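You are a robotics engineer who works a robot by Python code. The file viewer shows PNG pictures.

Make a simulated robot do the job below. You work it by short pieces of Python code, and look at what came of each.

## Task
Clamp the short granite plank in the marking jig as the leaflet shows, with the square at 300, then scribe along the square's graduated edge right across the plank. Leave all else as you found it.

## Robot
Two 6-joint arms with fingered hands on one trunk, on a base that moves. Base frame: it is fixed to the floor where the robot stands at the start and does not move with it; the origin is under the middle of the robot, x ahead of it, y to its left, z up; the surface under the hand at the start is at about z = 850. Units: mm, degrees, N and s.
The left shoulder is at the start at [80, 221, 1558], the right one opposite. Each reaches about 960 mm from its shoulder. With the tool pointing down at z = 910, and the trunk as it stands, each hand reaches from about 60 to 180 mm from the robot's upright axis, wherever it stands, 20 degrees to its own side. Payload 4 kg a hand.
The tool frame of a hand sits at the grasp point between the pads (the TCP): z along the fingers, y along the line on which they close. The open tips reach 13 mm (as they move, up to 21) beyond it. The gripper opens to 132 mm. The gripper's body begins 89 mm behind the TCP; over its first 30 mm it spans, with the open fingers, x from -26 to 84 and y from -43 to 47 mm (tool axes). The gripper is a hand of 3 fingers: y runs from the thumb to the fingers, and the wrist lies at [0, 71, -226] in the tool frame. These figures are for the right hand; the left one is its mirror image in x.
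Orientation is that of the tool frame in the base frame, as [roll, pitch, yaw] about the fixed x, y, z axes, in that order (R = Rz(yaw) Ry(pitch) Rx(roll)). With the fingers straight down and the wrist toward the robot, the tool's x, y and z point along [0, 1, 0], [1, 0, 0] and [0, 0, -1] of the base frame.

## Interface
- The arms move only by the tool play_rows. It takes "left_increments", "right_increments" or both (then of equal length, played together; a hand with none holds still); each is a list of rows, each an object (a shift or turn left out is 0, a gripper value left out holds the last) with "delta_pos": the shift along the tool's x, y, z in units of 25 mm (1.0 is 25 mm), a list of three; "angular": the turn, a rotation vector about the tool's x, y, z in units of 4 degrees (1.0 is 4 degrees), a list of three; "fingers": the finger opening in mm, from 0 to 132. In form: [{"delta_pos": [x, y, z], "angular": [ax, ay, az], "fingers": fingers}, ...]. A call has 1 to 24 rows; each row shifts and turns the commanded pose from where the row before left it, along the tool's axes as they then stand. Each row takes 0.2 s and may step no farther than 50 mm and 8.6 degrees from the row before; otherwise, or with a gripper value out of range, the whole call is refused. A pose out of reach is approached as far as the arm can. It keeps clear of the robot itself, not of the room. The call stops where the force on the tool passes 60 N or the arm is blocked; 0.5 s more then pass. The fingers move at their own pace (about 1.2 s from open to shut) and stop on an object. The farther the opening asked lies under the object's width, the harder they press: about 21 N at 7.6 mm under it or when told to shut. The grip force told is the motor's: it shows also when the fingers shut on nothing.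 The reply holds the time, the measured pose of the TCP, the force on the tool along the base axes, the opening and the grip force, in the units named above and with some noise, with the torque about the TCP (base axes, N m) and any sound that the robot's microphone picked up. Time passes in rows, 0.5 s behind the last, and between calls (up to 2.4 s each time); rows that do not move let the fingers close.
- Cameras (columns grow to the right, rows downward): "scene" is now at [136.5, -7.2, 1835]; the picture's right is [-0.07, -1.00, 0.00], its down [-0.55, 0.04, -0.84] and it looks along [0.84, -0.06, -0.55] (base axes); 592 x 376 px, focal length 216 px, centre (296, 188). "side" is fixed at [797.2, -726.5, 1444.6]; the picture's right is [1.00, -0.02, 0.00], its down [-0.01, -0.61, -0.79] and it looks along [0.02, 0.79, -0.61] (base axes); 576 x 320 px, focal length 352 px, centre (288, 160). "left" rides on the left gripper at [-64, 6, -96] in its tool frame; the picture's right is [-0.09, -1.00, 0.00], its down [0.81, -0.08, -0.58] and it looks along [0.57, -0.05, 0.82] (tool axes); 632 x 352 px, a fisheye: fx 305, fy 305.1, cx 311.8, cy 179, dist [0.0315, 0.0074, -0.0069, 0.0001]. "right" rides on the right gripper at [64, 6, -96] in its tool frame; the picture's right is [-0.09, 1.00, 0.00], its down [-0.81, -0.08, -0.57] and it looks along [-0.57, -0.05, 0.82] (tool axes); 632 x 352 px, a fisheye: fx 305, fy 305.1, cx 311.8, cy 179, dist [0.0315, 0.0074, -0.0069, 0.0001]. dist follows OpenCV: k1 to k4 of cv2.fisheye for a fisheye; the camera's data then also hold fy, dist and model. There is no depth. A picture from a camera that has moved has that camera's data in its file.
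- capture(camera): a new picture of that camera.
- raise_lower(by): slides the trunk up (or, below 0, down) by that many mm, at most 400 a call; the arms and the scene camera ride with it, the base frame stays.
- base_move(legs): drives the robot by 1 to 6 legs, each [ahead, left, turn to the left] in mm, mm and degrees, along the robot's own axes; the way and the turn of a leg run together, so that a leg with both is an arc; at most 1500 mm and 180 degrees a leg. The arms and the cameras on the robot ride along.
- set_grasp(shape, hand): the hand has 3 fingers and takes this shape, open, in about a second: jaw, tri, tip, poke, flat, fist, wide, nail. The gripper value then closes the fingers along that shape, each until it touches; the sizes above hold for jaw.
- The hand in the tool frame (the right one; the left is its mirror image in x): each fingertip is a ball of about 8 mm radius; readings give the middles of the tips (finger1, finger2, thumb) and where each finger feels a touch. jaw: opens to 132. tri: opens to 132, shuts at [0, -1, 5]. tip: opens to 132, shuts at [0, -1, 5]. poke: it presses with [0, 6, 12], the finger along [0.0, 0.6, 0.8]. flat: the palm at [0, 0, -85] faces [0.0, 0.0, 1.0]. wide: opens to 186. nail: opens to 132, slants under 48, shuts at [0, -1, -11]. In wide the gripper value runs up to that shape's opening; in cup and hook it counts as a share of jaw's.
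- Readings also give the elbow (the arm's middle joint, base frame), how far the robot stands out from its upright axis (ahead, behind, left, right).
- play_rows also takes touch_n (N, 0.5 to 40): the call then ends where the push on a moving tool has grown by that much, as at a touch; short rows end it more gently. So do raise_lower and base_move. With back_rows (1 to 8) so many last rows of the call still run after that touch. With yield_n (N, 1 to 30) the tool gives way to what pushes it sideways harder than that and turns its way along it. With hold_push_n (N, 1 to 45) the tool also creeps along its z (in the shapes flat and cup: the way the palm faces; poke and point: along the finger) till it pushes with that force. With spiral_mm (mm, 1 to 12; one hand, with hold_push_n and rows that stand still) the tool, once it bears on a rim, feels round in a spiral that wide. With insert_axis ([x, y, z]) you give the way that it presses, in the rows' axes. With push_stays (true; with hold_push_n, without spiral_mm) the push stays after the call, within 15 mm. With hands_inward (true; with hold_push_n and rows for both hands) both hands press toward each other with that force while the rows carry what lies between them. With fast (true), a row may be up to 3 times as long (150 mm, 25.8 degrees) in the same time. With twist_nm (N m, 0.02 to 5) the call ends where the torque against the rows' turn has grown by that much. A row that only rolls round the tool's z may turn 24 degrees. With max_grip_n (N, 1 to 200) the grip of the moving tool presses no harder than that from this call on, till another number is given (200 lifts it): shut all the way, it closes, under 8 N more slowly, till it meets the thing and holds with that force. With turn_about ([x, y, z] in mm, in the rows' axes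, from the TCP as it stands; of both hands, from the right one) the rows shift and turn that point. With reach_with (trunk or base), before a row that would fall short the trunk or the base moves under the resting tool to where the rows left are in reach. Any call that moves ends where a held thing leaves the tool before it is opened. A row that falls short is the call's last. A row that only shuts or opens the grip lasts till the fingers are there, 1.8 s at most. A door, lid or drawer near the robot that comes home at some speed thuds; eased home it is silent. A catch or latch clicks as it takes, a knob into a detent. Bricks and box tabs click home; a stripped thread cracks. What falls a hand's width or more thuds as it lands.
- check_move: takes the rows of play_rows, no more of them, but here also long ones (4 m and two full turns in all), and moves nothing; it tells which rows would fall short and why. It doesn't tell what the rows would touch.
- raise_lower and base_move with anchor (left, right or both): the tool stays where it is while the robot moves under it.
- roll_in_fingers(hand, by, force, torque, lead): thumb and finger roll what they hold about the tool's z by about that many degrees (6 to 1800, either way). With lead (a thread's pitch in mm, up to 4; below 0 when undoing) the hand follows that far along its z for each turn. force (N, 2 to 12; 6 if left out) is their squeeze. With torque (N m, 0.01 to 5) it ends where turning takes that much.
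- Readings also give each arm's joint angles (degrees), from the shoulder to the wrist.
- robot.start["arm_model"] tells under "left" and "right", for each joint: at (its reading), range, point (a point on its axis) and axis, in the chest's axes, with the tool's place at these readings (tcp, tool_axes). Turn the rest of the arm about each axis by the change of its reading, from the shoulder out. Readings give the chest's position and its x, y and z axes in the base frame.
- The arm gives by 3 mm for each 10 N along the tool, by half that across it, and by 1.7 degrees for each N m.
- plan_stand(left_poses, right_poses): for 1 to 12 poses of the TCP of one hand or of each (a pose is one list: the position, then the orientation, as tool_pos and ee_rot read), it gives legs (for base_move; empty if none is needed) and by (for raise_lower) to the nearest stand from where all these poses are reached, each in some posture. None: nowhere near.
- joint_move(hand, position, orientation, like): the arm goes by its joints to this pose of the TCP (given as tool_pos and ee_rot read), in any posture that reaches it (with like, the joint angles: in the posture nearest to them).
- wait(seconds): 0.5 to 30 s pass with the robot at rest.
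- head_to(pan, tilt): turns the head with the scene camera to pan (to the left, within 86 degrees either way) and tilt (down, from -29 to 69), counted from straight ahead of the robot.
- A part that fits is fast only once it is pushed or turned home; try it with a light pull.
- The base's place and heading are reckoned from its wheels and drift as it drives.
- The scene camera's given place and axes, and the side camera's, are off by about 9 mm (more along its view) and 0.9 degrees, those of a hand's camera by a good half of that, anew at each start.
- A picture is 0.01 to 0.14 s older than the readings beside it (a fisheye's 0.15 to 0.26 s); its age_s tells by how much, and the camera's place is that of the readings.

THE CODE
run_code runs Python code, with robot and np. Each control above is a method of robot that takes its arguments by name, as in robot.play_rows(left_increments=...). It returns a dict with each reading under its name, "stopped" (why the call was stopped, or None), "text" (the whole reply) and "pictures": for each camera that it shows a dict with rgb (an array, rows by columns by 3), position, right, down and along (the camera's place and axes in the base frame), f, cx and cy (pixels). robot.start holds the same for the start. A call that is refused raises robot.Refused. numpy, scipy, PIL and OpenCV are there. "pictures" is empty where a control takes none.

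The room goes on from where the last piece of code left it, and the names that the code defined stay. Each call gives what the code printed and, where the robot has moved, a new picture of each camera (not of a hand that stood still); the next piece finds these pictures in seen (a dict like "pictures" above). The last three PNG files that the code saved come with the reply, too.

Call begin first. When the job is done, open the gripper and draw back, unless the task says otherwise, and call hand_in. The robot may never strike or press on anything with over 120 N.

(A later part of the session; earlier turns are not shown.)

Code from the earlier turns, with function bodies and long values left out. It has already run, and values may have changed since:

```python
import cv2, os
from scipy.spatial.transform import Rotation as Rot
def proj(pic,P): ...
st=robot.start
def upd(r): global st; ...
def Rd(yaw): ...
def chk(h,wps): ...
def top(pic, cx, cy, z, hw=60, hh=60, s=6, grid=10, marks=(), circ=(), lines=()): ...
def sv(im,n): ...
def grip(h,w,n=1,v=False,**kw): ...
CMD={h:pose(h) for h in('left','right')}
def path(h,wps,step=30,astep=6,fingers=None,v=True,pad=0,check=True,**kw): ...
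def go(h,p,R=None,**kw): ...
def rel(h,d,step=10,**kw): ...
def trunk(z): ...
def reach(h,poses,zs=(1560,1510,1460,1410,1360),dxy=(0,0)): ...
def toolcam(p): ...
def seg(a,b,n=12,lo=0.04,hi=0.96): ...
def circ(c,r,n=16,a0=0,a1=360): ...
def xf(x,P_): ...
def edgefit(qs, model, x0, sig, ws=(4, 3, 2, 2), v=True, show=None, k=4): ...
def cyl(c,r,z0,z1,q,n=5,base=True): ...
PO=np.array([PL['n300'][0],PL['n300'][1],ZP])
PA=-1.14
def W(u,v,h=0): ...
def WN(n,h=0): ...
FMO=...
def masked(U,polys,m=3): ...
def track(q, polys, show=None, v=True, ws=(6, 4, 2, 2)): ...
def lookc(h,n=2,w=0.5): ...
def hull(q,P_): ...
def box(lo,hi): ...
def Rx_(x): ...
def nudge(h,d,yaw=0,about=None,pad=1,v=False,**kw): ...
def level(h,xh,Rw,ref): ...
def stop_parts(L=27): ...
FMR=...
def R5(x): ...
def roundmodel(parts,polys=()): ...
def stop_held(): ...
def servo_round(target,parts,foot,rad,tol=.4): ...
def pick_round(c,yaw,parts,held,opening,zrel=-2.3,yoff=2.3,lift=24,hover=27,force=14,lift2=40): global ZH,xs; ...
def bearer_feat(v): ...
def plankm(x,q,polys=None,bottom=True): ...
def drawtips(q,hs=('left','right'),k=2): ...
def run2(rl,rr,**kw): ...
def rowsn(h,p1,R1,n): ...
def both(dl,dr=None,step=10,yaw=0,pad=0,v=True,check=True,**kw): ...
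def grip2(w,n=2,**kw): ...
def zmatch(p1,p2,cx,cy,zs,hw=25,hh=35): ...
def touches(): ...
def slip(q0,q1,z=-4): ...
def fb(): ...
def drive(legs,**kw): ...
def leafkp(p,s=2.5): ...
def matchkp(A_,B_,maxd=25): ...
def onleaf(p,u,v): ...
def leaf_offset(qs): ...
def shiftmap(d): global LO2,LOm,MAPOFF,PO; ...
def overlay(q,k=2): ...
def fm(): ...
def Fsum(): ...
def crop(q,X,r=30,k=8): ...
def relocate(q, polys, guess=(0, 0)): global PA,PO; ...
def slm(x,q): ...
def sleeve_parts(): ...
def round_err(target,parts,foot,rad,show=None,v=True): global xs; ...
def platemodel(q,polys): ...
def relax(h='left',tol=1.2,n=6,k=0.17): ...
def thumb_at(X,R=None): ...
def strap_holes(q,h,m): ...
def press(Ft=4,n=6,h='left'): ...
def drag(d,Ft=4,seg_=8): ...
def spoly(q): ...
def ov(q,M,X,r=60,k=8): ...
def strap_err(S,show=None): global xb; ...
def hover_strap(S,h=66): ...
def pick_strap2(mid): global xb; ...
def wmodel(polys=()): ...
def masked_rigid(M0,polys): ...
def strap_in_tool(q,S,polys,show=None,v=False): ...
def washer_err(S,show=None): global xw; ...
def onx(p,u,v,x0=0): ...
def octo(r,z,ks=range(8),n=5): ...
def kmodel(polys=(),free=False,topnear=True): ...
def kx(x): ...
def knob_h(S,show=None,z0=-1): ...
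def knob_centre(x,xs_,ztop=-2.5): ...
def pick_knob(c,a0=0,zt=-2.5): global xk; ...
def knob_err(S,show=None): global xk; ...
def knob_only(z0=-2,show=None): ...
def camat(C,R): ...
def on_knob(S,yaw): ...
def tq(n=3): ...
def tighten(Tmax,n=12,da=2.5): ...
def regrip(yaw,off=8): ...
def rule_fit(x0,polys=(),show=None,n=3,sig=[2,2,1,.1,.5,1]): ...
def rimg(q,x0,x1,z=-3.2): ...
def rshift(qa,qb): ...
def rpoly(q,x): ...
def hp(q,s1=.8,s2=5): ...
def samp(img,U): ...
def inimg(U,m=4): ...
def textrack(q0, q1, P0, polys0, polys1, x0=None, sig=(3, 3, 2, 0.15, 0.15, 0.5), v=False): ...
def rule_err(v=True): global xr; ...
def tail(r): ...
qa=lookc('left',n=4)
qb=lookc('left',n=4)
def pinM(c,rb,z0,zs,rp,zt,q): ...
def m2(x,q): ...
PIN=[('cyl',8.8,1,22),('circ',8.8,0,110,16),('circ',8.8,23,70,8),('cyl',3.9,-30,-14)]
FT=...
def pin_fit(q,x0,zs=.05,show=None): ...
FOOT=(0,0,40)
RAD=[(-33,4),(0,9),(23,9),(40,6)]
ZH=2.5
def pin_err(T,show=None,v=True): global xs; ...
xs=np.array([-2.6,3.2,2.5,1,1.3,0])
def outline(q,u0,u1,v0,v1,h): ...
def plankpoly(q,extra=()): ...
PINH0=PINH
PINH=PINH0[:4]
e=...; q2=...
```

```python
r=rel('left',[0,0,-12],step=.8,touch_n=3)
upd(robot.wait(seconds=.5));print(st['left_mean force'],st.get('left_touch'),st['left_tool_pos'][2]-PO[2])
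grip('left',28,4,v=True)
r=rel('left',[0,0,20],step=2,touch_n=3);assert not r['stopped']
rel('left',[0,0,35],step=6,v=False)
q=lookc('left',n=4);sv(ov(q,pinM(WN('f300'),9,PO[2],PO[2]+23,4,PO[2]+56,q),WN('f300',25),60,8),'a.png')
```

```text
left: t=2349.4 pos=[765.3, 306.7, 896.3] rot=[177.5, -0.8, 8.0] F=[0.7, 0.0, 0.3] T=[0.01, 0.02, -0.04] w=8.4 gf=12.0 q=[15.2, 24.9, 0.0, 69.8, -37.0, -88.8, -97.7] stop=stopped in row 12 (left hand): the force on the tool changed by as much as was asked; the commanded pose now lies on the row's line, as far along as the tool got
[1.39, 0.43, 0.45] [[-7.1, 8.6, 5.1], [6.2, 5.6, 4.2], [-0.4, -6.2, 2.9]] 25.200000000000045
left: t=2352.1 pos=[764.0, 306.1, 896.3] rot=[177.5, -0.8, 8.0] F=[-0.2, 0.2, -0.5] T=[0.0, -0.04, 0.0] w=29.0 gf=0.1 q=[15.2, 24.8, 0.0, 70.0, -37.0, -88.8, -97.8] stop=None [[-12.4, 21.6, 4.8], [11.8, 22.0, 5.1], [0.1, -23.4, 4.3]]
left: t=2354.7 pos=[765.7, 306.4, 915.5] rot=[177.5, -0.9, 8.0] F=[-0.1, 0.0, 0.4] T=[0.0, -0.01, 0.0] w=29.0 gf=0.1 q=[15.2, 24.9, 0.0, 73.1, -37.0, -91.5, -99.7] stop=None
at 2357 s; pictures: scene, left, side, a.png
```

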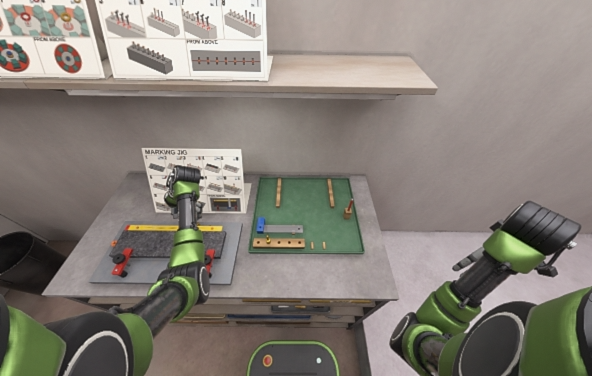

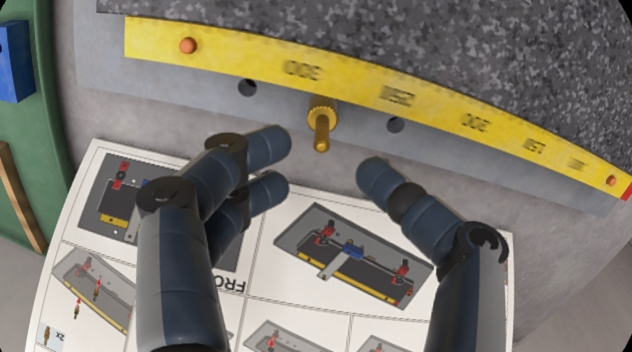

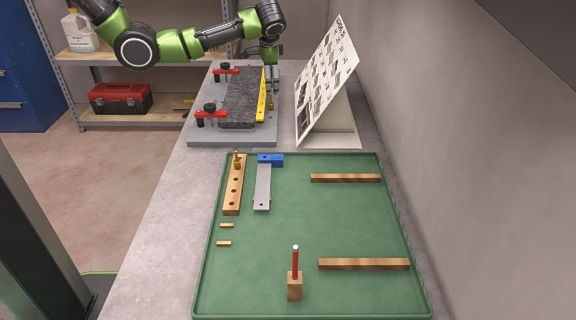

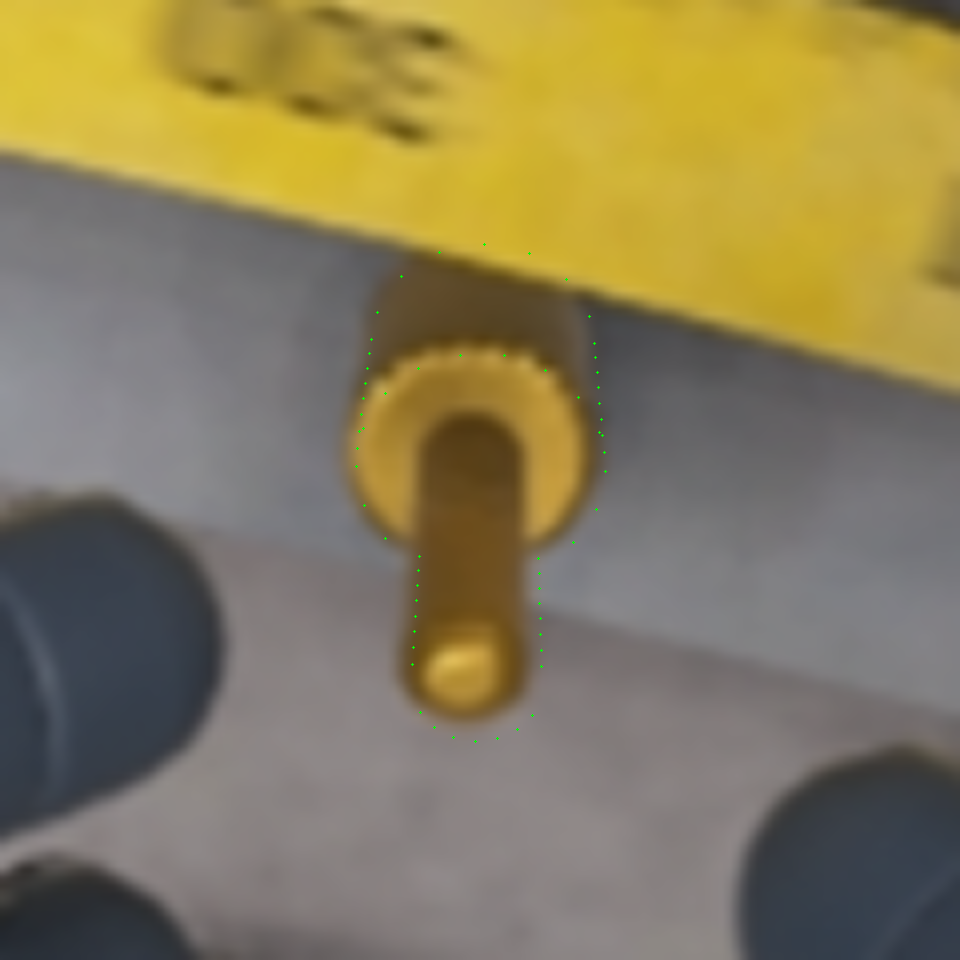

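```python
PINH=PINH0
rel('left',[-10,0,25],v=False);grip('left',36,2)
c=np.array([683.5,-9.0,899.2])
path('left',[((700,120,985),Rd(-15)),(c+[0,0,62],Rd(-28))],step=30,v=False)
go('left',c+[0,0,30],step=8,v=False)
def pin_at(q,x0):
    base=roundmodel(PIN)
    def m(x,q):
        M=base(np.r_[x[:5],x[5]],q);c=circ([0,0,-31.5],4+x[5],9,-70,70);c[:,:3]+=x[:3];return np.vstack([M,c])
    return edgefit(toolcam(q),m,x0,[3,3,.05,.05,.05,.3],ws=(6,4,2,2))
q=lookc('left');t=q['tR'].T@(c-q['tp']);x=pin_at(q,[*t,0,0,0]);print(q['tp']+q['tR']@x[:3])
nudge('left',CMD['left'][1]@np.array([x[0]-1.8,x[1]-2.6,0]))
r=rel('left',[0,0,-(x[2]-1)],step=3,touch_n=3,pad=1,v=False);assert not r['stopped']
q=lookc('left');t=q['tR'].T@(c-q['tp']);x=pin_at(q,[1.8,2.6,t[2],0,0,0])
if np.hypot(x[0]-1.8,x[1]-2.6)>.9:nudge('left',CMD['left'][1]@np.array([x[0]-1.8,x[1]-2.6,0])*.7)
grip('left',0,3,v=True,max_grip_n=12);ZH=x[2]+.7
r=rel('left',[0,0,22],step=1.5,touch_n=6);assert not r['stopped']
rel('left',[0,0,30],v=False)
q=lookc('left',w=2,n=3);xs=pin_fit(q,[1.5,2.9,ZH,.8,.5,0],show='a.png');print(st.get('left_touch'),st['left_fingertips'])
```

```text
fit [-1.56 -0.61 29.86  0.02 -0.02 -0.31] n 61 med 0.57 sd [0.08 0.05 0.05 0.05 0.05 0.05]
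[682.6   -8.65 899.19]
fit [ 4.08  3.55  1.15  0.03 -0.01 -0.19] n 61 med 0.50 sd [0.08 0.05 0.06 0.06 0.05 0.04]
left: t=2370.6 pos=[681.9, -5.9, 900.3] rot=[179.8, 0.0, -28.1] F=[-0.2, -0.2, -0.1] T=[0.0, -0.05, 0.02] w=8.7 gf=8.4 q=[-23.6, 8.4, 0.0, 93.4, -40.0, -96.3, -100.6] stop=None [[-12.4, 4.5, 4.6], [12.5, 13.5, 6.5], [-0.2, -13.0, 2.4]]
left: t=2374.0 pos=[682.1, -7.2, 922.3] rot=[179.9, 0.0, -28.1] F=[-0.8, 0.7, -0.7] T=[0.03, 0.0, -0.01] w=8.0 gf=11.3 q=[-23.6, 8.9, 0.0, 96.6, -40.3, -99.0, -102.9] stop=None
fit [3.33 2.62 1.9  4.11 0.94 0.  ] n 44 med 0.68 sd [0.1  0.06 0.08 0.13 0.19 0.01]
[[-5.9, 3.7, 3.9], [7.9, 9.7, 5.3], [1.0, -6.1, 3.1]] [[-12.4, 4.5, 4.6], [12.7, 13.2, 4.6], [-0.2, -13.0, 2.4]]
at 2377 s; pictures: scene, left, side, a.png
```

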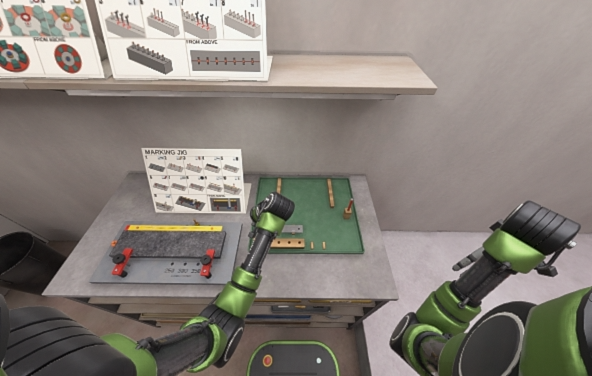

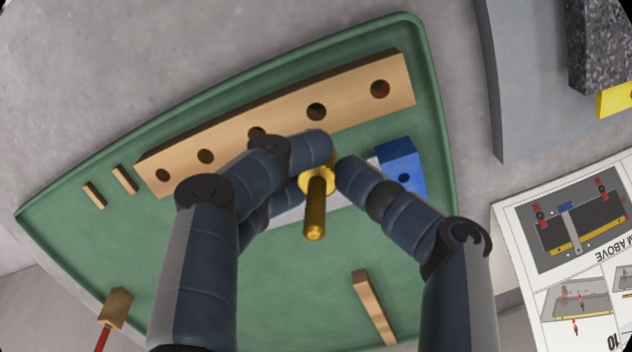

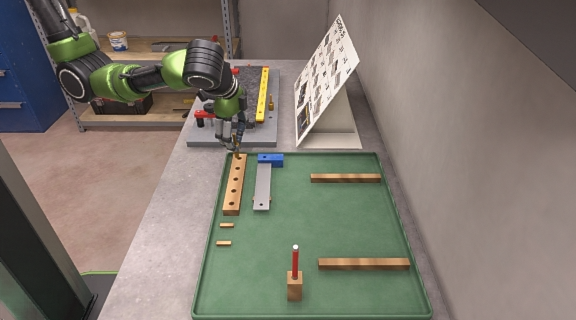

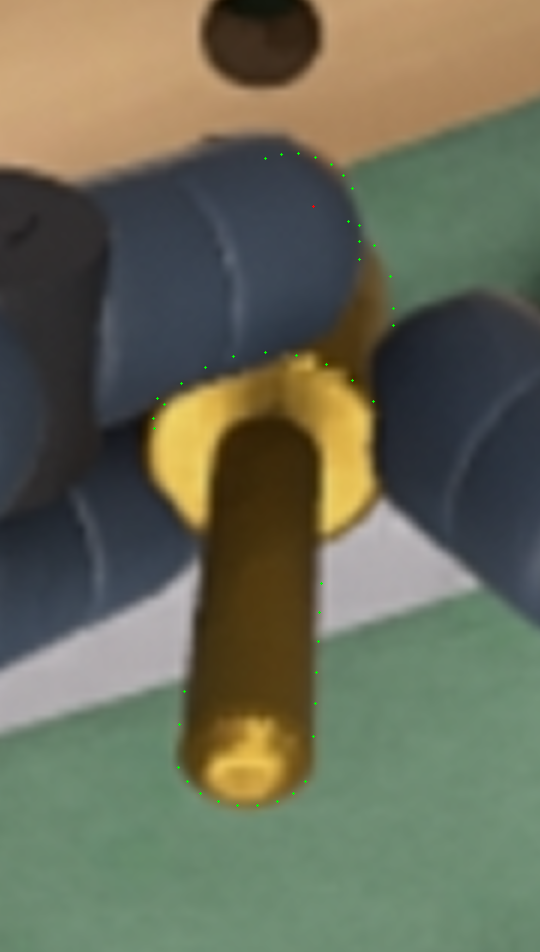

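```python
FT2=[np.array([[255,120],[320,125],[336,140],[334,158],[318,166],[298,177],[255,185]],np.float32),np.array([[335,160],[355,150],[400,190],[400,215],[360,215],[334,188]],np.float32)]
def pegmodel(polys=(),L=None):
    memo={}
    def m(x,q):
        R=Rot.from_rotvec(np.radians([x[3],x[4],0])).as_matrix();c=R.T@(q['position']-x[:3]);a=np.degrees(np.arctan2(c[1],c[0]));l=x[5] if L is None else L
        M=np.vstack([circ([0,0,0],8.6,30,a-148,a+148),circ([0,0,0],3.9,8,a-70,a+70),cyl([0,0],3.95,-29,-16,dict(position=c),6,False),circ([0,0,-l],3.95,9,a+110,a+250)]);M=np.c_[M[:,:3]@R.T+x[:3],M[:,3:]@R.T]
        if 'ok' not in memo:memo['ok']=~masked(proj(q,M[:,:3]),polys,1.5) if len(polys) else np.ones(len(M),bool)
        return M[memo['ok']]
    return m
for qq,c in((qa,(682.84,-10.06,899.2)),(qb,(682.1,-97,899.2))):
    t=qq['tR'].T@(np.array(c)-qq['tp']);rv=np.degrees(Rot.from_matrix(qq['tR'].T@Rd(-30)).as_rotvec())
    x=edgefit(toolcam(qq),pegmodel(),[*t,rv[0],rv[1],31],[2,2,.05,.05,.05,3],ws=(4,3,2))
x=edgefit(toolcam(q),pegmodel(FT2,31),[3,2.6,2.3,2,0,0],[2,2,.05,3,3,.01],ws=(4,3,2),show='a.png',k=8)
```

```text
fit [10.38 -6.4  67.21  0.17  0.12 27.39] n 59 med 0.49 sd [0.09 0.06 0.05 0.05 0.05 0.32]
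fit [56.49 11.78 66.39  0.14  0.1  30.63] n 59 med 0.30 sd [0.1  0.06 0.05 0.05 0.05 0.21]
fit [4.02 2.7  2.3  3.93 1.64 0.  ] n 42 med 0.22 sd [0.08 0.06 0.05 0.17 0.27 0.01]
at 2377 s; pictures: a.png
```

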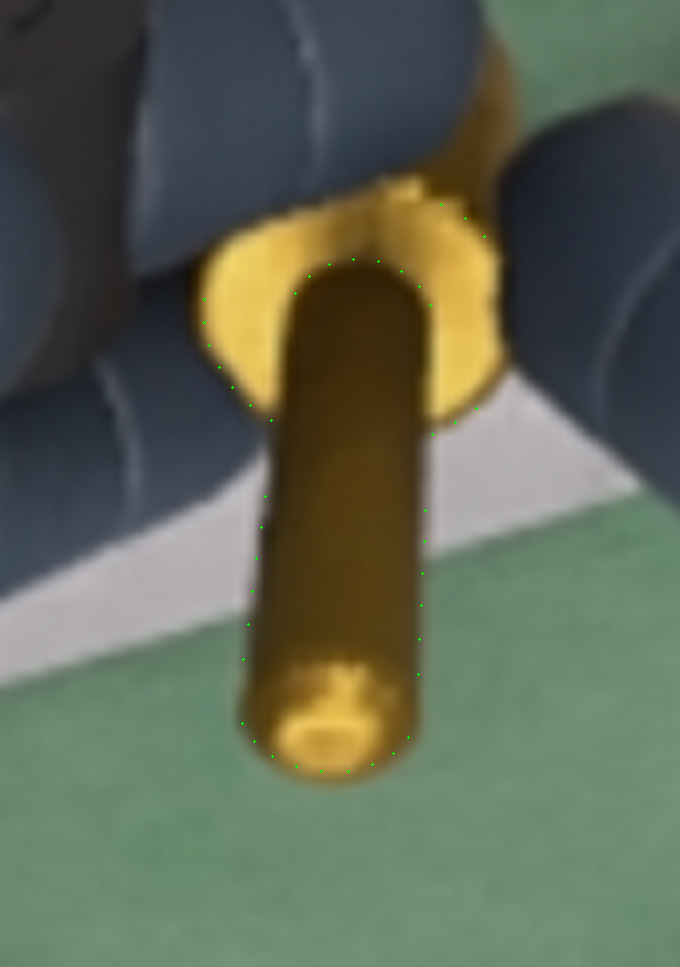

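```python
ZH=2.3;xs=x.copy()
def pin_err2(T,show=None,v=True):
    global xs
    q=lookc('left',n=3)
    xs=edgefit(toolcam(q),pegmodel(FT2,30.7),[xs[0],xs[1],ZH,xs[3],xs[4],0],[2,2,.05,3,3,.01],ws=(4,3,2),v=False)
    hp_=hull(toolcam(q),xf(R5(xs),np.vstack([circ([0,0,z],r+.5)[:,:3] for z,r in RAD])))
    q2=track(q,FMR+FT2+[hp_,np.array([[175,172],[230,165],[250,132],[290,132],[300,200],[175,200]],np.float32)],show=show,v=v)
    e=q2['tp']+q2['tR']@xf(R5(xs),np.array(FOOT,float))-T;ax=q2['tR']@Rx_(R5(xs))[:,2]
    print('xs',xs,'err',e,'tilt',np.degrees(ax[:2]));return e,q2
trunk(1490)
path('left',[((640,120,1000),Rd(-20)),(WN('n300',125),Rd(-12))],step=25,astep=4)
e,q2=pin_err2(WN('n300'))
level('left',R5(xs),Rd(-12),FOOT)
nudge('left',[-e[0],-e[1],25-e[2]])
e,q2=pin_err2(WN('n300'),'b.png')
level('left',R5(xs),Rd(-12),FOOT)
r=nudge('left',[-e[0],-e[1],4-e[2]],touch_n=3);assert not r['stopped']
for i in range(4):
    e,q2=pin_err2(WN('n300'),'b.png')
    if np.abs(e[:2]).max()<.45:break
    nudge('left',[-e[0]*.65,-e[1]*.65,0])
sv(ov(q2,circ(WN('n300'),6.25,24),WN('n300',20),70,7),'a.png')
```

```text
trunk [170.5, -111.9, 1487.2] None
left: t=2382.6 pos=[593.9, 307.1, 994.8] rot=[179.6, 0.0, -12.2] F=[-0.3, -0.5, -0.2] T=[0.0, 0.01, -0.01] w=8.0 gf=12.0 q=[22.1, -1.6, 0.0, 116.5, -32.1, -90.2, -131.1] stop=None
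track ['n250', 'n300', 'n350'] d [-0.66  0.87 -0.99] [-0.   -0.04  0.06]
xs [ 3.01  3.08  2.29  3.61 -2.06  0.  ] err [-0.45 -0.44 81.18] tilt [-1.26  3.72]
track ['n250', 'n300', 'n350'] d [ 0.51  1.85 -1.67] [ 0.02 -0.04 -0.11]
xs [ 3.35  2.9   2.3   4.29 -0.25  0.  ] err [ 3.84  2.57 23.73] tilt [1.96 0.26]
track ['n250', 'n300'] d [ 1.54  2.07 -1.43] [ 0.01 -0.04  0.02]
xs [3.45 2.61 2.29 4.16 0.28 0.  ] err [ 1.28 -1.09  4.99] tilt [ 0.44 -0.26]
track ['n250'] d [0.76 0.94 0.19] [ 0.01 -0.   -0.01]
xs [3.59 2.6  2.29 4.12 0.45 0.  ] err [-0.33 -1.39  6.  ] tilt [ 0.57 -0.34]
track ['n250'] d [0.59 0.91 0.48] [ 0.01 -0.   -0.01]
xs [3.51 2.82 2.31 3.62 1.01 0.  ] err [-0.22 -1.2   6.46] tilt [ 1.01 -0.94]
track ['n250'] d [-0.02  0.42  0.15] [ 0.01 -0.    0.  ]
xs [3.54 2.63 2.29 4.17 0.27 0.  ] err [-0.56  0.23  6.62] tilt [ 0.4  -0.25]
at 2394 s; pictures: scene, right, left, side, b.png, a.png
```

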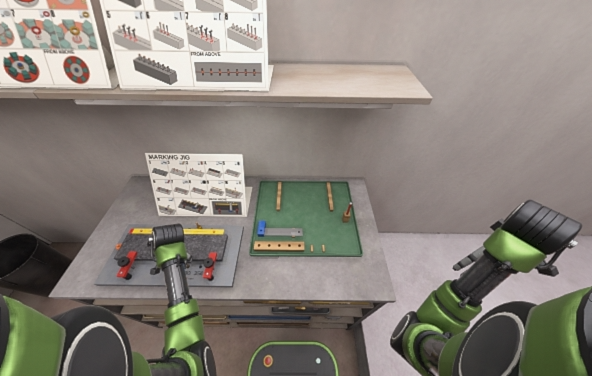

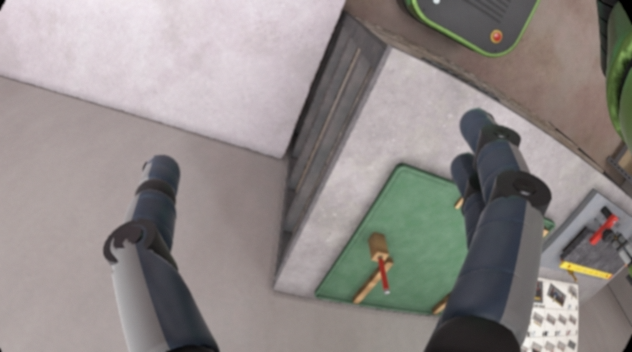

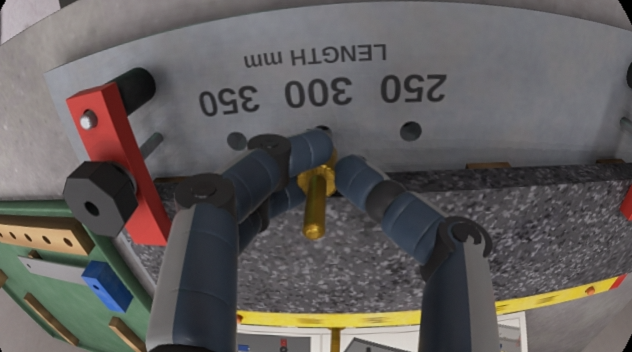

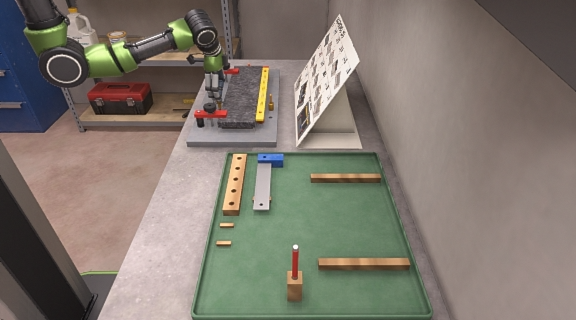

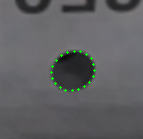

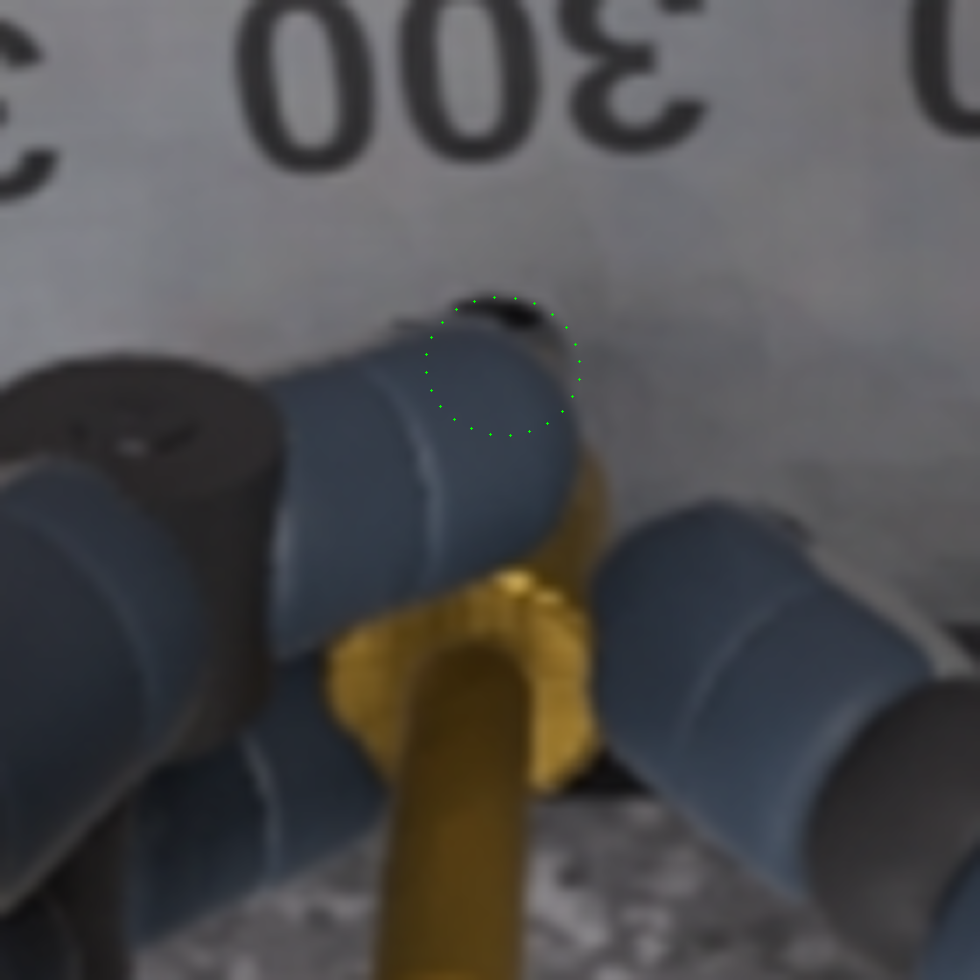

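```python
r=rel('left',[0,0,-15],step=.8,touch_n=2.5)
upd(robot.wait(seconds=.5));print(st['left_mean force'],st.get('left_touch'),st['left_tool_pos'][2]-PO[2])
e,q2=pin_err2(WN('n300'))
```

```text
left: t=2397.8 pos=[592.7, 311.7, 904.9] rot=[175.6, -0.1, -12.1] F=[-0.1, -1.2, -0.6] T=[-0.09, 0.01, 0.0] w=8.0 gf=12.4 q=[25.0, -2.7, 0.0, 103.2, -28.2, -78.7, -126.4] stop=None
[-0.16, -0.75, -0.66] [[-6.0, 4.0, 4.2], [8.1, 9.1, 4.6], [0.2, -6.9, 3.4]] 33.40000000000009
track ['n250'] d [0.24 0.53 0.09] [-0.01 -0.01 -0.  ]
xs [3.53 2.69 2.29 2.88 0.85 0.  ] err [-0.14 -0.08 -7.87] tilt [ 0.71 -1.65]
at 2399 s; pictures: scene, left, side
```

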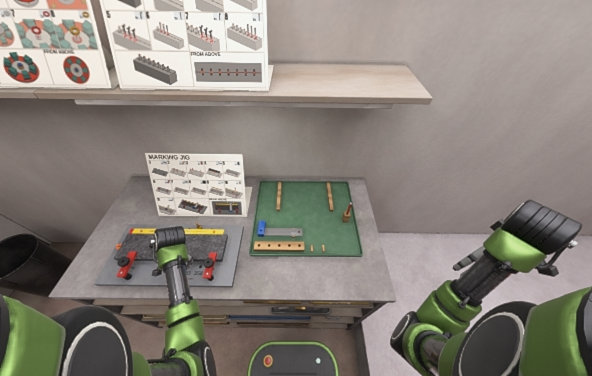

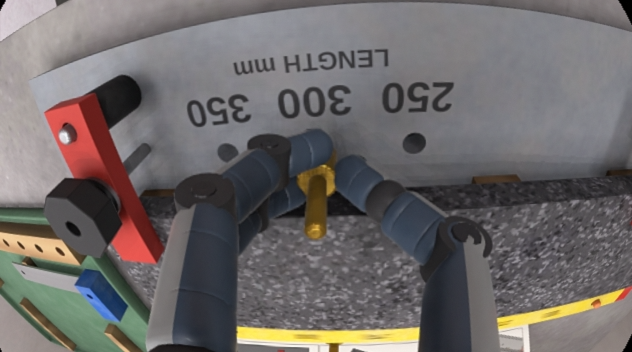

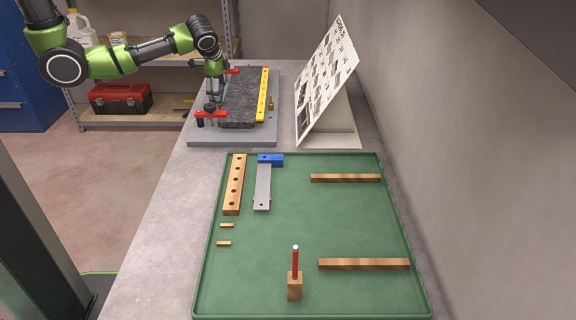

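```python
r=rel('left',[0,0,-12],step=.8,touch_n=3)
upd(robot.wait(seconds=.5));print(st['left_mean force'],st.get('left_touch'),st['left_tool_pos'][2]-PO[2])
grip('left',23,4,v=True);print(st.get('left_touch'))
r=rel('left',[-1,0,20],step=2,touch_n=3);assert not r['stopped']
rel('left',[0,0,30],step=6,v=False)
grip('left',60,3);go('left',W(-25,0,75),Rd(PA),v=False)
q=lookc('left',n=4);q2=track(q,FMO+[hull(q,box(WN('n300')-[10,10,0],WN('n300')+[10,10,57]))]);sv(ov(q2,pinM(WN('n300'),9,PO[2],PO[2]+23,4,PO[2]+55.5,q2),WN('n300',25),60,8),'a.png')
```

```text
left: t=2402.0 pos=[592.7, 312.3, 896.0] rot=[175.5, -0.1, -12.1] F=[-0.4, -2.7, 1.1] T=[-0.07, 0.01, 0.0] w=8.1 gf=11.9 q=[25.1, -2.7, 0.0, 101.7, -28.3, -77.2, -125.8] stop=stopped in row 13 (left hand): the force on the tool changed by as much as was asked; the commanded pose now lies on the row's line, as far along as the tool got
[0.0, -2.95, 1.72] [[-6.0, 3.4, 3.8], [7.5, 10.2, 5.1], [1.2, -5.8, 3.2]] 24.700000000000045
left: t=2404.3 pos=[591.9, 314.5, 895.2] rot=[175.6, -0.1, -12.1] F=[0.2, 0.5, -0.1] T=[-0.01, -0.03, -0.01] w=23.1 gf=0.0 q=[25.2, -2.7, 0.0, 101.7, -28.4, -77.2, -125.8] stop=None [[-11.6, 20.1, 5.9], [11.6, 19.0, 5.3], [0.9, -20.9, 4.3]]
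None
left: t=2406.9 pos=[591.8, 313.2, 915.2] rot=[175.6, -0.1, -12.1] F=[0.4, -0.1, 0.8] T=[0.03, -0.03, 0.02] w=23.1 gf=0.0 q=[25.1, -2.7, 0.0, 104.8, -28.1, -80.0, -127.2] stop=None
track ['n250', 'n350'] d [-5.42  1.79  5.06] [ 0.1   0.05 -4.16]
at 2411 s; pictures: scene, left, side, a.png
```

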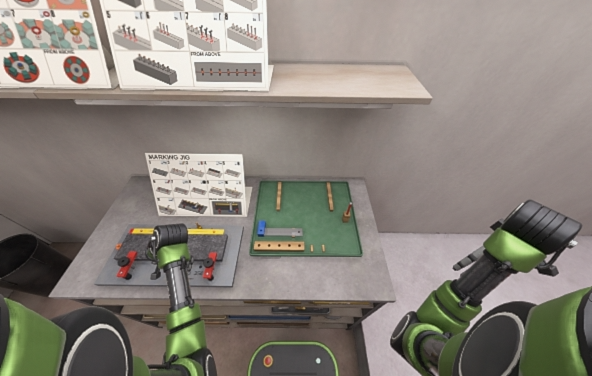

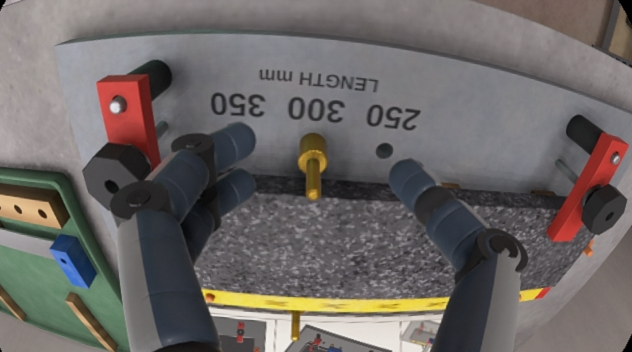

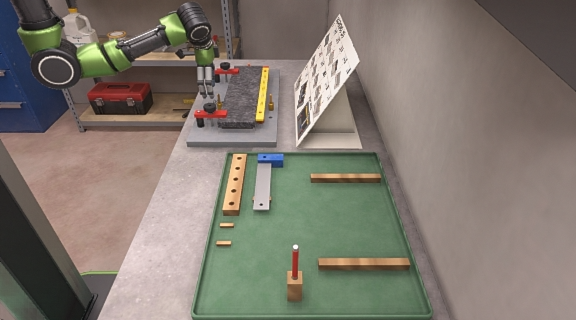

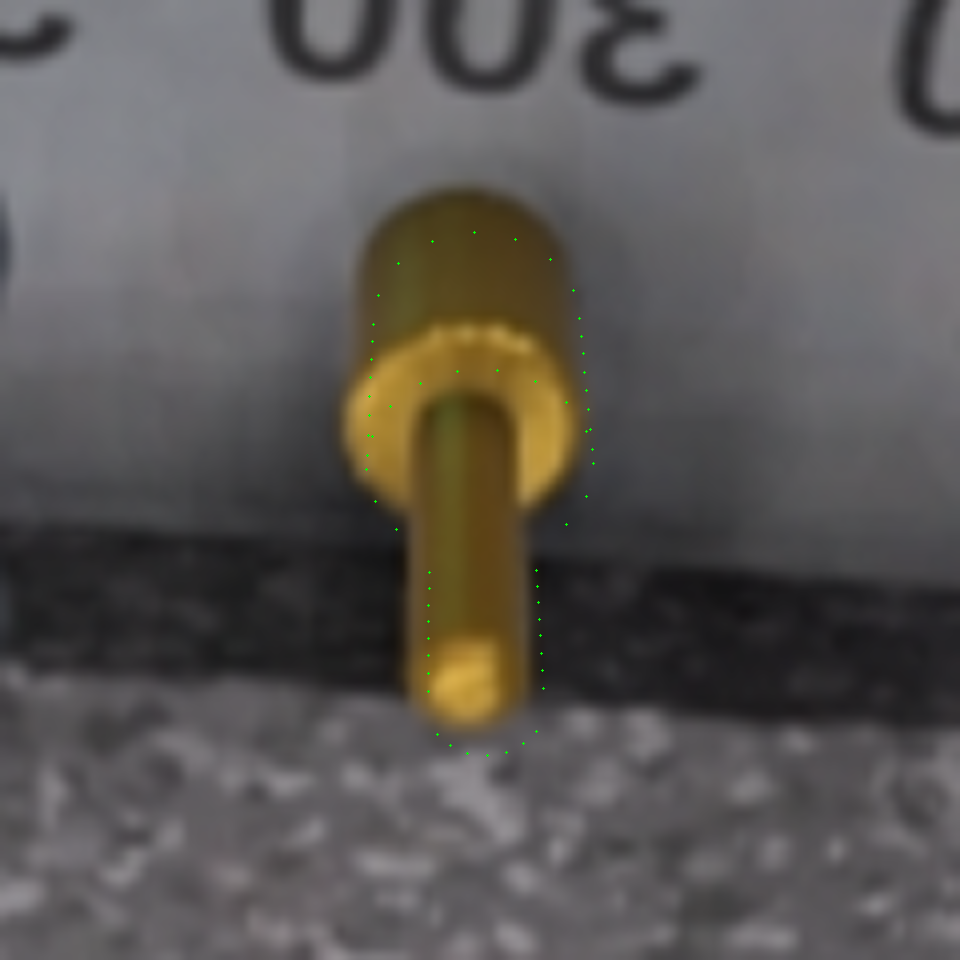

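```python
rel('left',[0,0,50],v=False);grip('left',110,2)
path('left',[((680,120,1000),Rd(-35)),((750,-30,1000),Rd(-80))],step=30,astep=6,v=False)
trunk(1420)
go('left',(751,-10,925),Rd(-88),step=15)
S1=lookc('left',n=5)
go('left',(751,-110,925),Rd(-91),step=15,v=False)
S2=lookc('left',n=5)
go('left',(715,-40,925),Rd(-30),step=15,v=False)
S3=lookc('left',n=5)
sv(np.vstack([top(S1,765,-10,884.5,hw=75,hh=50,s=7),top(S2,755,-100,871,hw=75,hh=35,s=7)]),'a.png');sv(cv2.resize(S3['rgb'],None,fx=2,fy=2,interpolation=cv2.INTER_CUBIC),'b.png')
```

```text
trunk [169.9, -112.6, 1420.2] None
left: t=2420.3 pos=[749.9, -8.8, 924.9] rot=[179.8, 0.0, -87.9] F=[0.6, 0.5, -0.6] T=[0.01, -0.01, 0.0] w=111.1 gf=0.1 q=[-15.4, 11.7, 0.0, 99.9, -11.9, -73.4, -162.7] stop=None
at 2426 s; pictures: scene, right, left, side, a.png, b.png
```

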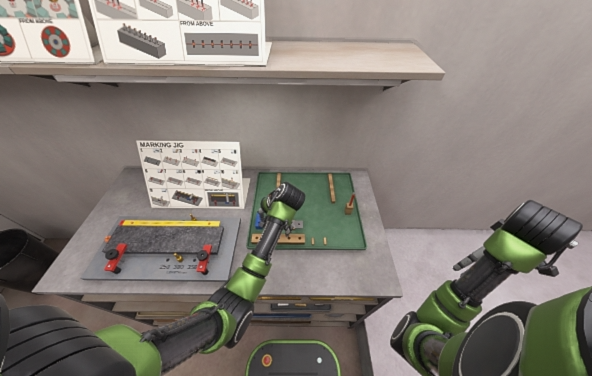

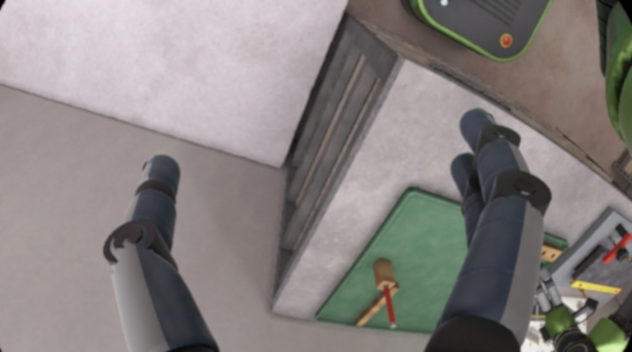

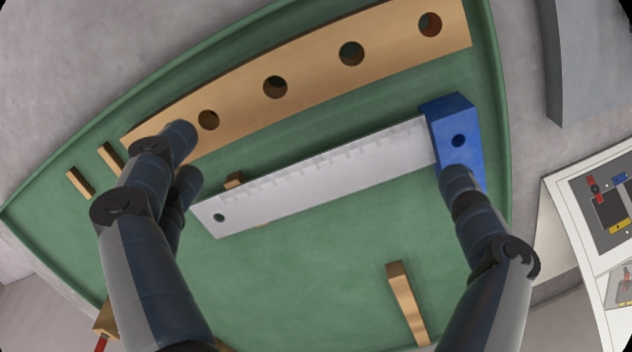

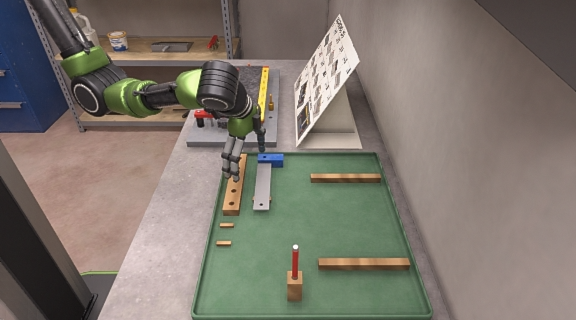

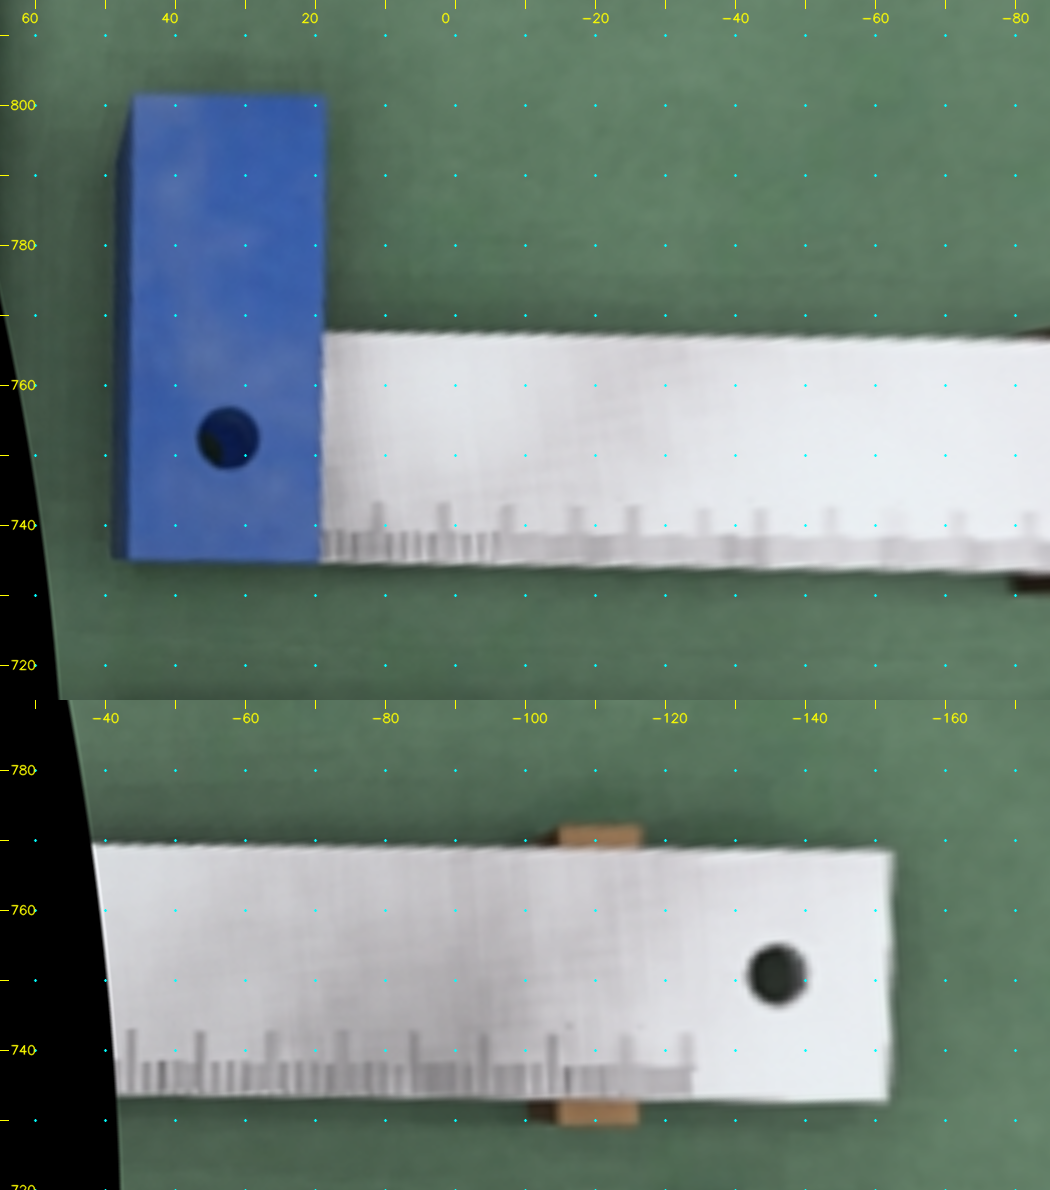

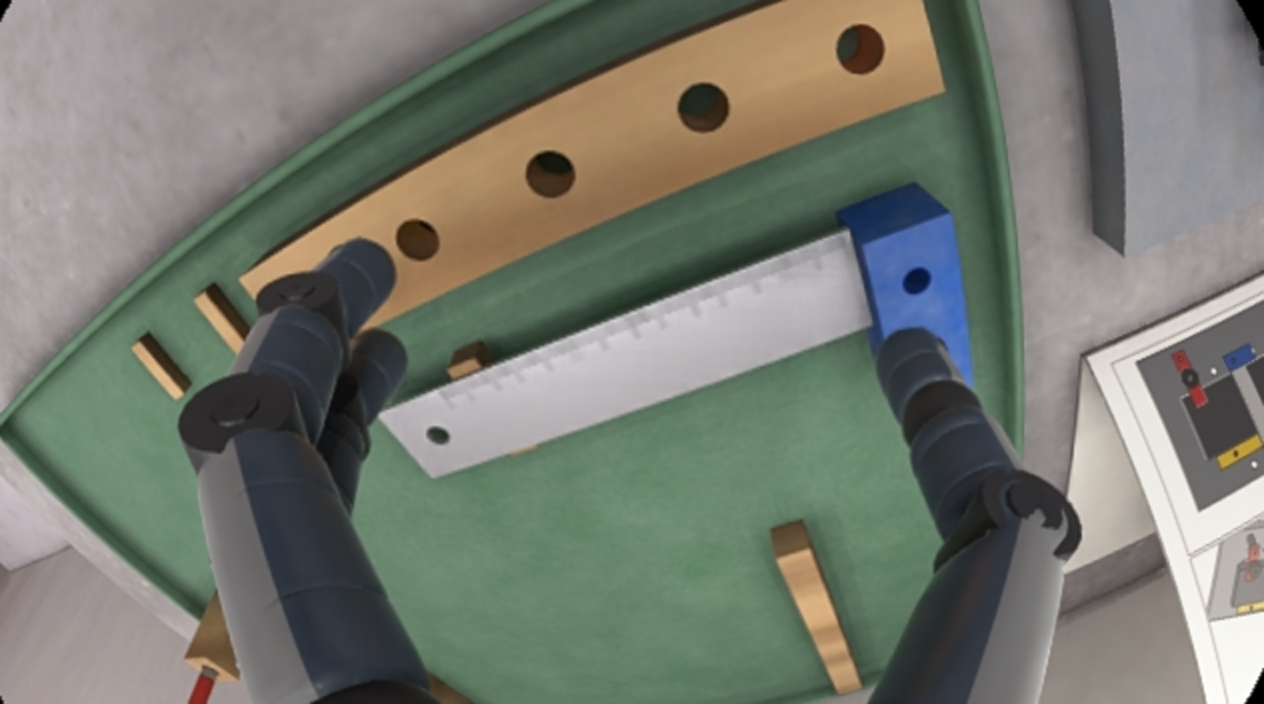

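```python
reach('left',[((768,32,880),Rd(-90.5)),((768,32,915),Rd(-90.5)),((768,20,980),Rd(-85)),(W(0,16,48),Rd(PA)),(W(0,16,100),Rd(PA))],zs=(1490,1450,1420))
print(chk('left',[((768,32,925),Rd(-90.5)),((768,32,880),Rd(-90.5))]))
# square model: origin = stock hole at the stock's top, x along the blade, z down (y toward the graduated edge)
def sqmodel(polys=(),g=None):
    memo={}
    def m(x,q):
        hb,L=(x[6],x[7]) if len(x)>6 else (SQH,168.4)
        R=Rot.from_rotvec(np.radians(x[3:6])).as_matrix();c=R.T@(q['position']-x[:3])
        if 'c' not in memo:memo['c']=c
        c=memo['c']
        Ls=[circ([0,0,0],4.45,14),seg([-14,-49,0],[14,-49,0],8),seg([14,-49,0],[14,-21,0],7),circ([L,0,hb],4.45,10,-80,80),seg([L+16,-18,hb],[L+16,18,hb],8,.1,.9)]
        Ls.append(seg([-14,-49,28],[-14,17.5,28],14) if c[0]<-24 else seg([-14,-49,0],[-14,17.5,0],14))
        Ls.append(seg([-14,17.5,28],[14,17.5,28],8) if c[1]>27 else seg([-14,17.5,0],[14,17.5,0],8))
        Ls+=[seg([30,-18,hb],[L+14,-18,hb],30),seg([30,18,hb],[L+14,18,hb],30)]
        M=np.vstack(Ls);M=np.c_[M[:,:3]@R.T+x[:3],M[:,3:]@R.T]
        k='ok%d'%id(q)
        if k not in memo:memo[k]=(~masked(proj(q,M[:,:3]),polys,2) if len(polys) else np.ones(len(M),bool))&inimg(proj(q,M[:,:3]),3)
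        return M[memo[k]]
    return m
SQH=13.5
t=S1['tR'].T@(np.r_[752.3,32.4,884.5]-S1['tp'])
x=edgefit(toolcam(S1),sqmodel(),[*t,0,0,2.6,13.5,168.4],[2,2,1,.1,.2,1,2,.1],ws=(5,3,2,2),show='a.png',k=3)
```

```text
1490  [81 -53 -168] [87 -59 -169] [95 -70 -162] [102 -84 -115] [109 -91 -120]
1450  [87 -59 -169] [92 -65 -170] [100 -76 -164] [108 -89 -119] [114 -96 -124]
1420  [92 -64 -170] [96 -70 -170] [103 -81 -165] [112 -93 -122] [117 -101 -127]
every row is in reach
left fingertips at the last pose, as now bent (base frame): [[703.0, 44.0, 874.0], [703.0, 20.0, 874.0], [830.0, 32.0, 875.0]]
fit [-41.77  -3.59  40.56   0.1    0.17   2.62  13.07 168.38] n 129 med 0.14 sd [0.06 0.04 0.19 0.14 0.11 0.03 0.37 0.1 ]
at 2426 s; pictures: scene, side, a.png
```

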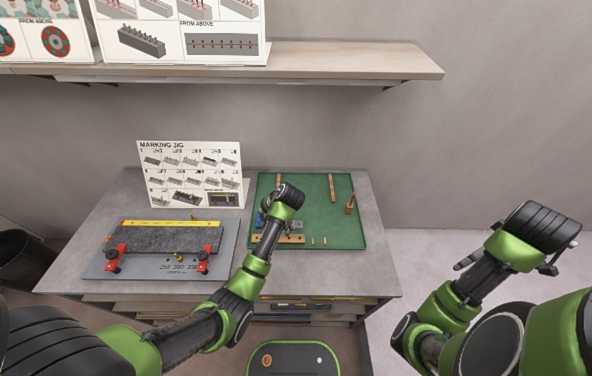

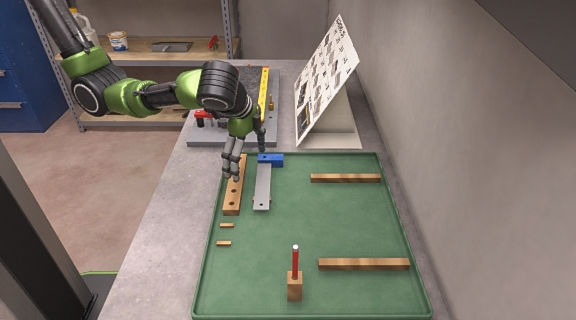

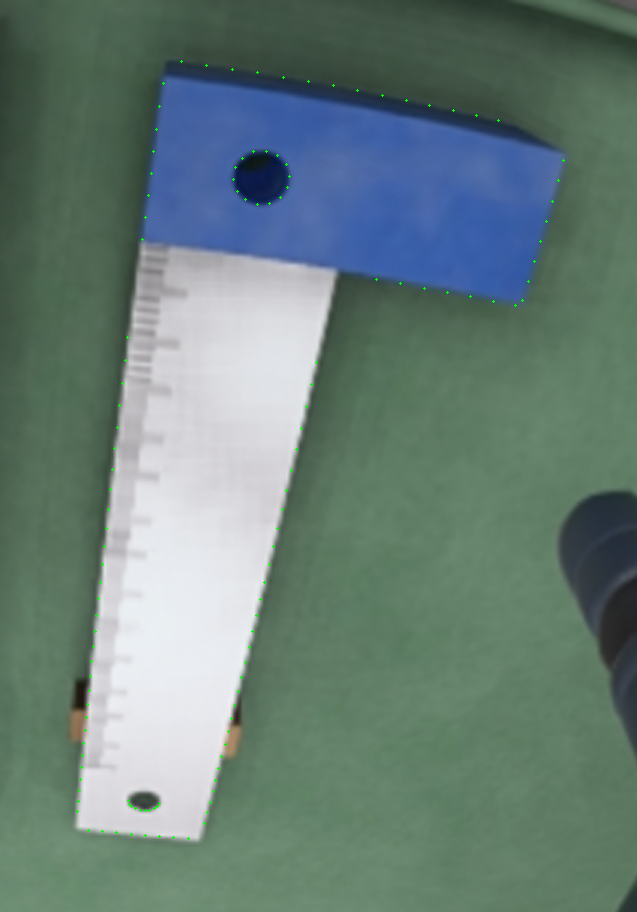

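```python
SQH=13.1
grip('left',80,2)
go('left',(768,20,915),Rd(-80),step=15,v=False)
trunk(1465)
go('left',(768,32,905),Rd(-90.5),step=10,astep=4)
def sq_fit(x0,polys,sig=[2,2,2,.2,.3,2],show=None,n=3,v=True):
    q=lookc('left',n=n);return edgefit(toolcam(q),sqmodel(polys),x0,sig,ws=(6,4,2,2),show=show,k=3,v=v),q
FQ=[np.array([(98,352),(98,195),(120,175),(145,165),(155,135),(185,125),(215,115),(235,135),(228,165),(235,185),(205,225),(190,255),(212,352)],np.float32),
    np.array([(405,165),(430,155),(455,180),(500,225),(530,235),(540,260),(525,352),(435,352),(462,270),(415,205)],np.float32)]
x,q=sq_fit([0,15.5,20,0,0,0],FQ)
nudge('left',CMD['left'][1]@np.array([x[0],x[1]-15.3,0]),-x[5])
r=rel('left',[0,0,-(x[2]+3.5)],step=2.5,touch_n=3,pad=1);assert not r['stopped']
x,q=sq_fit([0,15.3,-3.5,0,0,0],FQ,show='b.png')
if np.hypot(x[0],x[1]-15.3)>.7:nudge('left',CMD['left'][1]@np.array([x[0],x[1]-15.3,0])*.8)
grip('left',0,4,v=True,max_grip_n=200);print(st.get('left_touch'))
rel('left',[0,0,6],step=1.5,v=False)
upd(robot.wait(seconds=1));print(st['left_mean force'],st['left_torque'])
q=lookc('left');sv(cv2.resize(q['rgb'],None,fx=2,fy=2,interpolation=cv2.INTER_CUBIC),'a.png')
```

```text
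trunk [170.1, -112.2, 1465.6] None
left: t=2433.3 pos=[770.2, 32.6, 905.7] rot=[-180.0, 0.0, -90.3] F=[-0.7, 0.5, -0.4] T=[-0.02, 0.02, 0.0] w=80.5 gf=0.0 q=[-9.2, 11.4, 0.0, 89.4, -6.8, -61.3, -169.6] stop=None
fit [-0.37 17.82 22.11 -0.04  0.43  0.34] n 129 med 0.20 sd [0.15 0.05 0.26 0.17 0.07 0.03]
left: t=2437.0 pos=[765.9, 33.6, 880.7] rot=[179.9, 0.2, -90.8] F=[0.4, 0.8, -0.3] T=[-0.01, 0.01, 0.03] w=80.5 gf=0.1 q=[-9.1, 10.7, 0.0, 86.2, -6.6, -57.4, -169.7] stop=None
fit [ 0.79 14.41 -2.65  0.07  0.57 -0.18] n 127 med 0.19 sd [0.17 0.04 0.22 0.17 0.06 0.03]
left: t=2439.7 pos=[765.8, 32.2, 879.8] rot=[179.9, 0.2, -90.8] F=[0.0, -1.0, 0.3] T=[0.02, 0.03, 0.01] w=61.7 gf=21.1 q=[-9.2, 10.9, 0.0, 85.8, -6.7, -57.2, -169.6] stop=None [[-11.7, 37.7, 4.6], [11.5, 38.0, 4.9], [-0.4, -40.6, 4.7]]
[[-11.5, 33.3, 5.5], [10.9, 33.1, 4.7], [0.1, -35.0, 4.1]]
[-0.19, 0.02, -2.06] [0.06, -0.02, 0.01]
at 2442 s; pictures: scene, right, left, side, b.png, a.png
```

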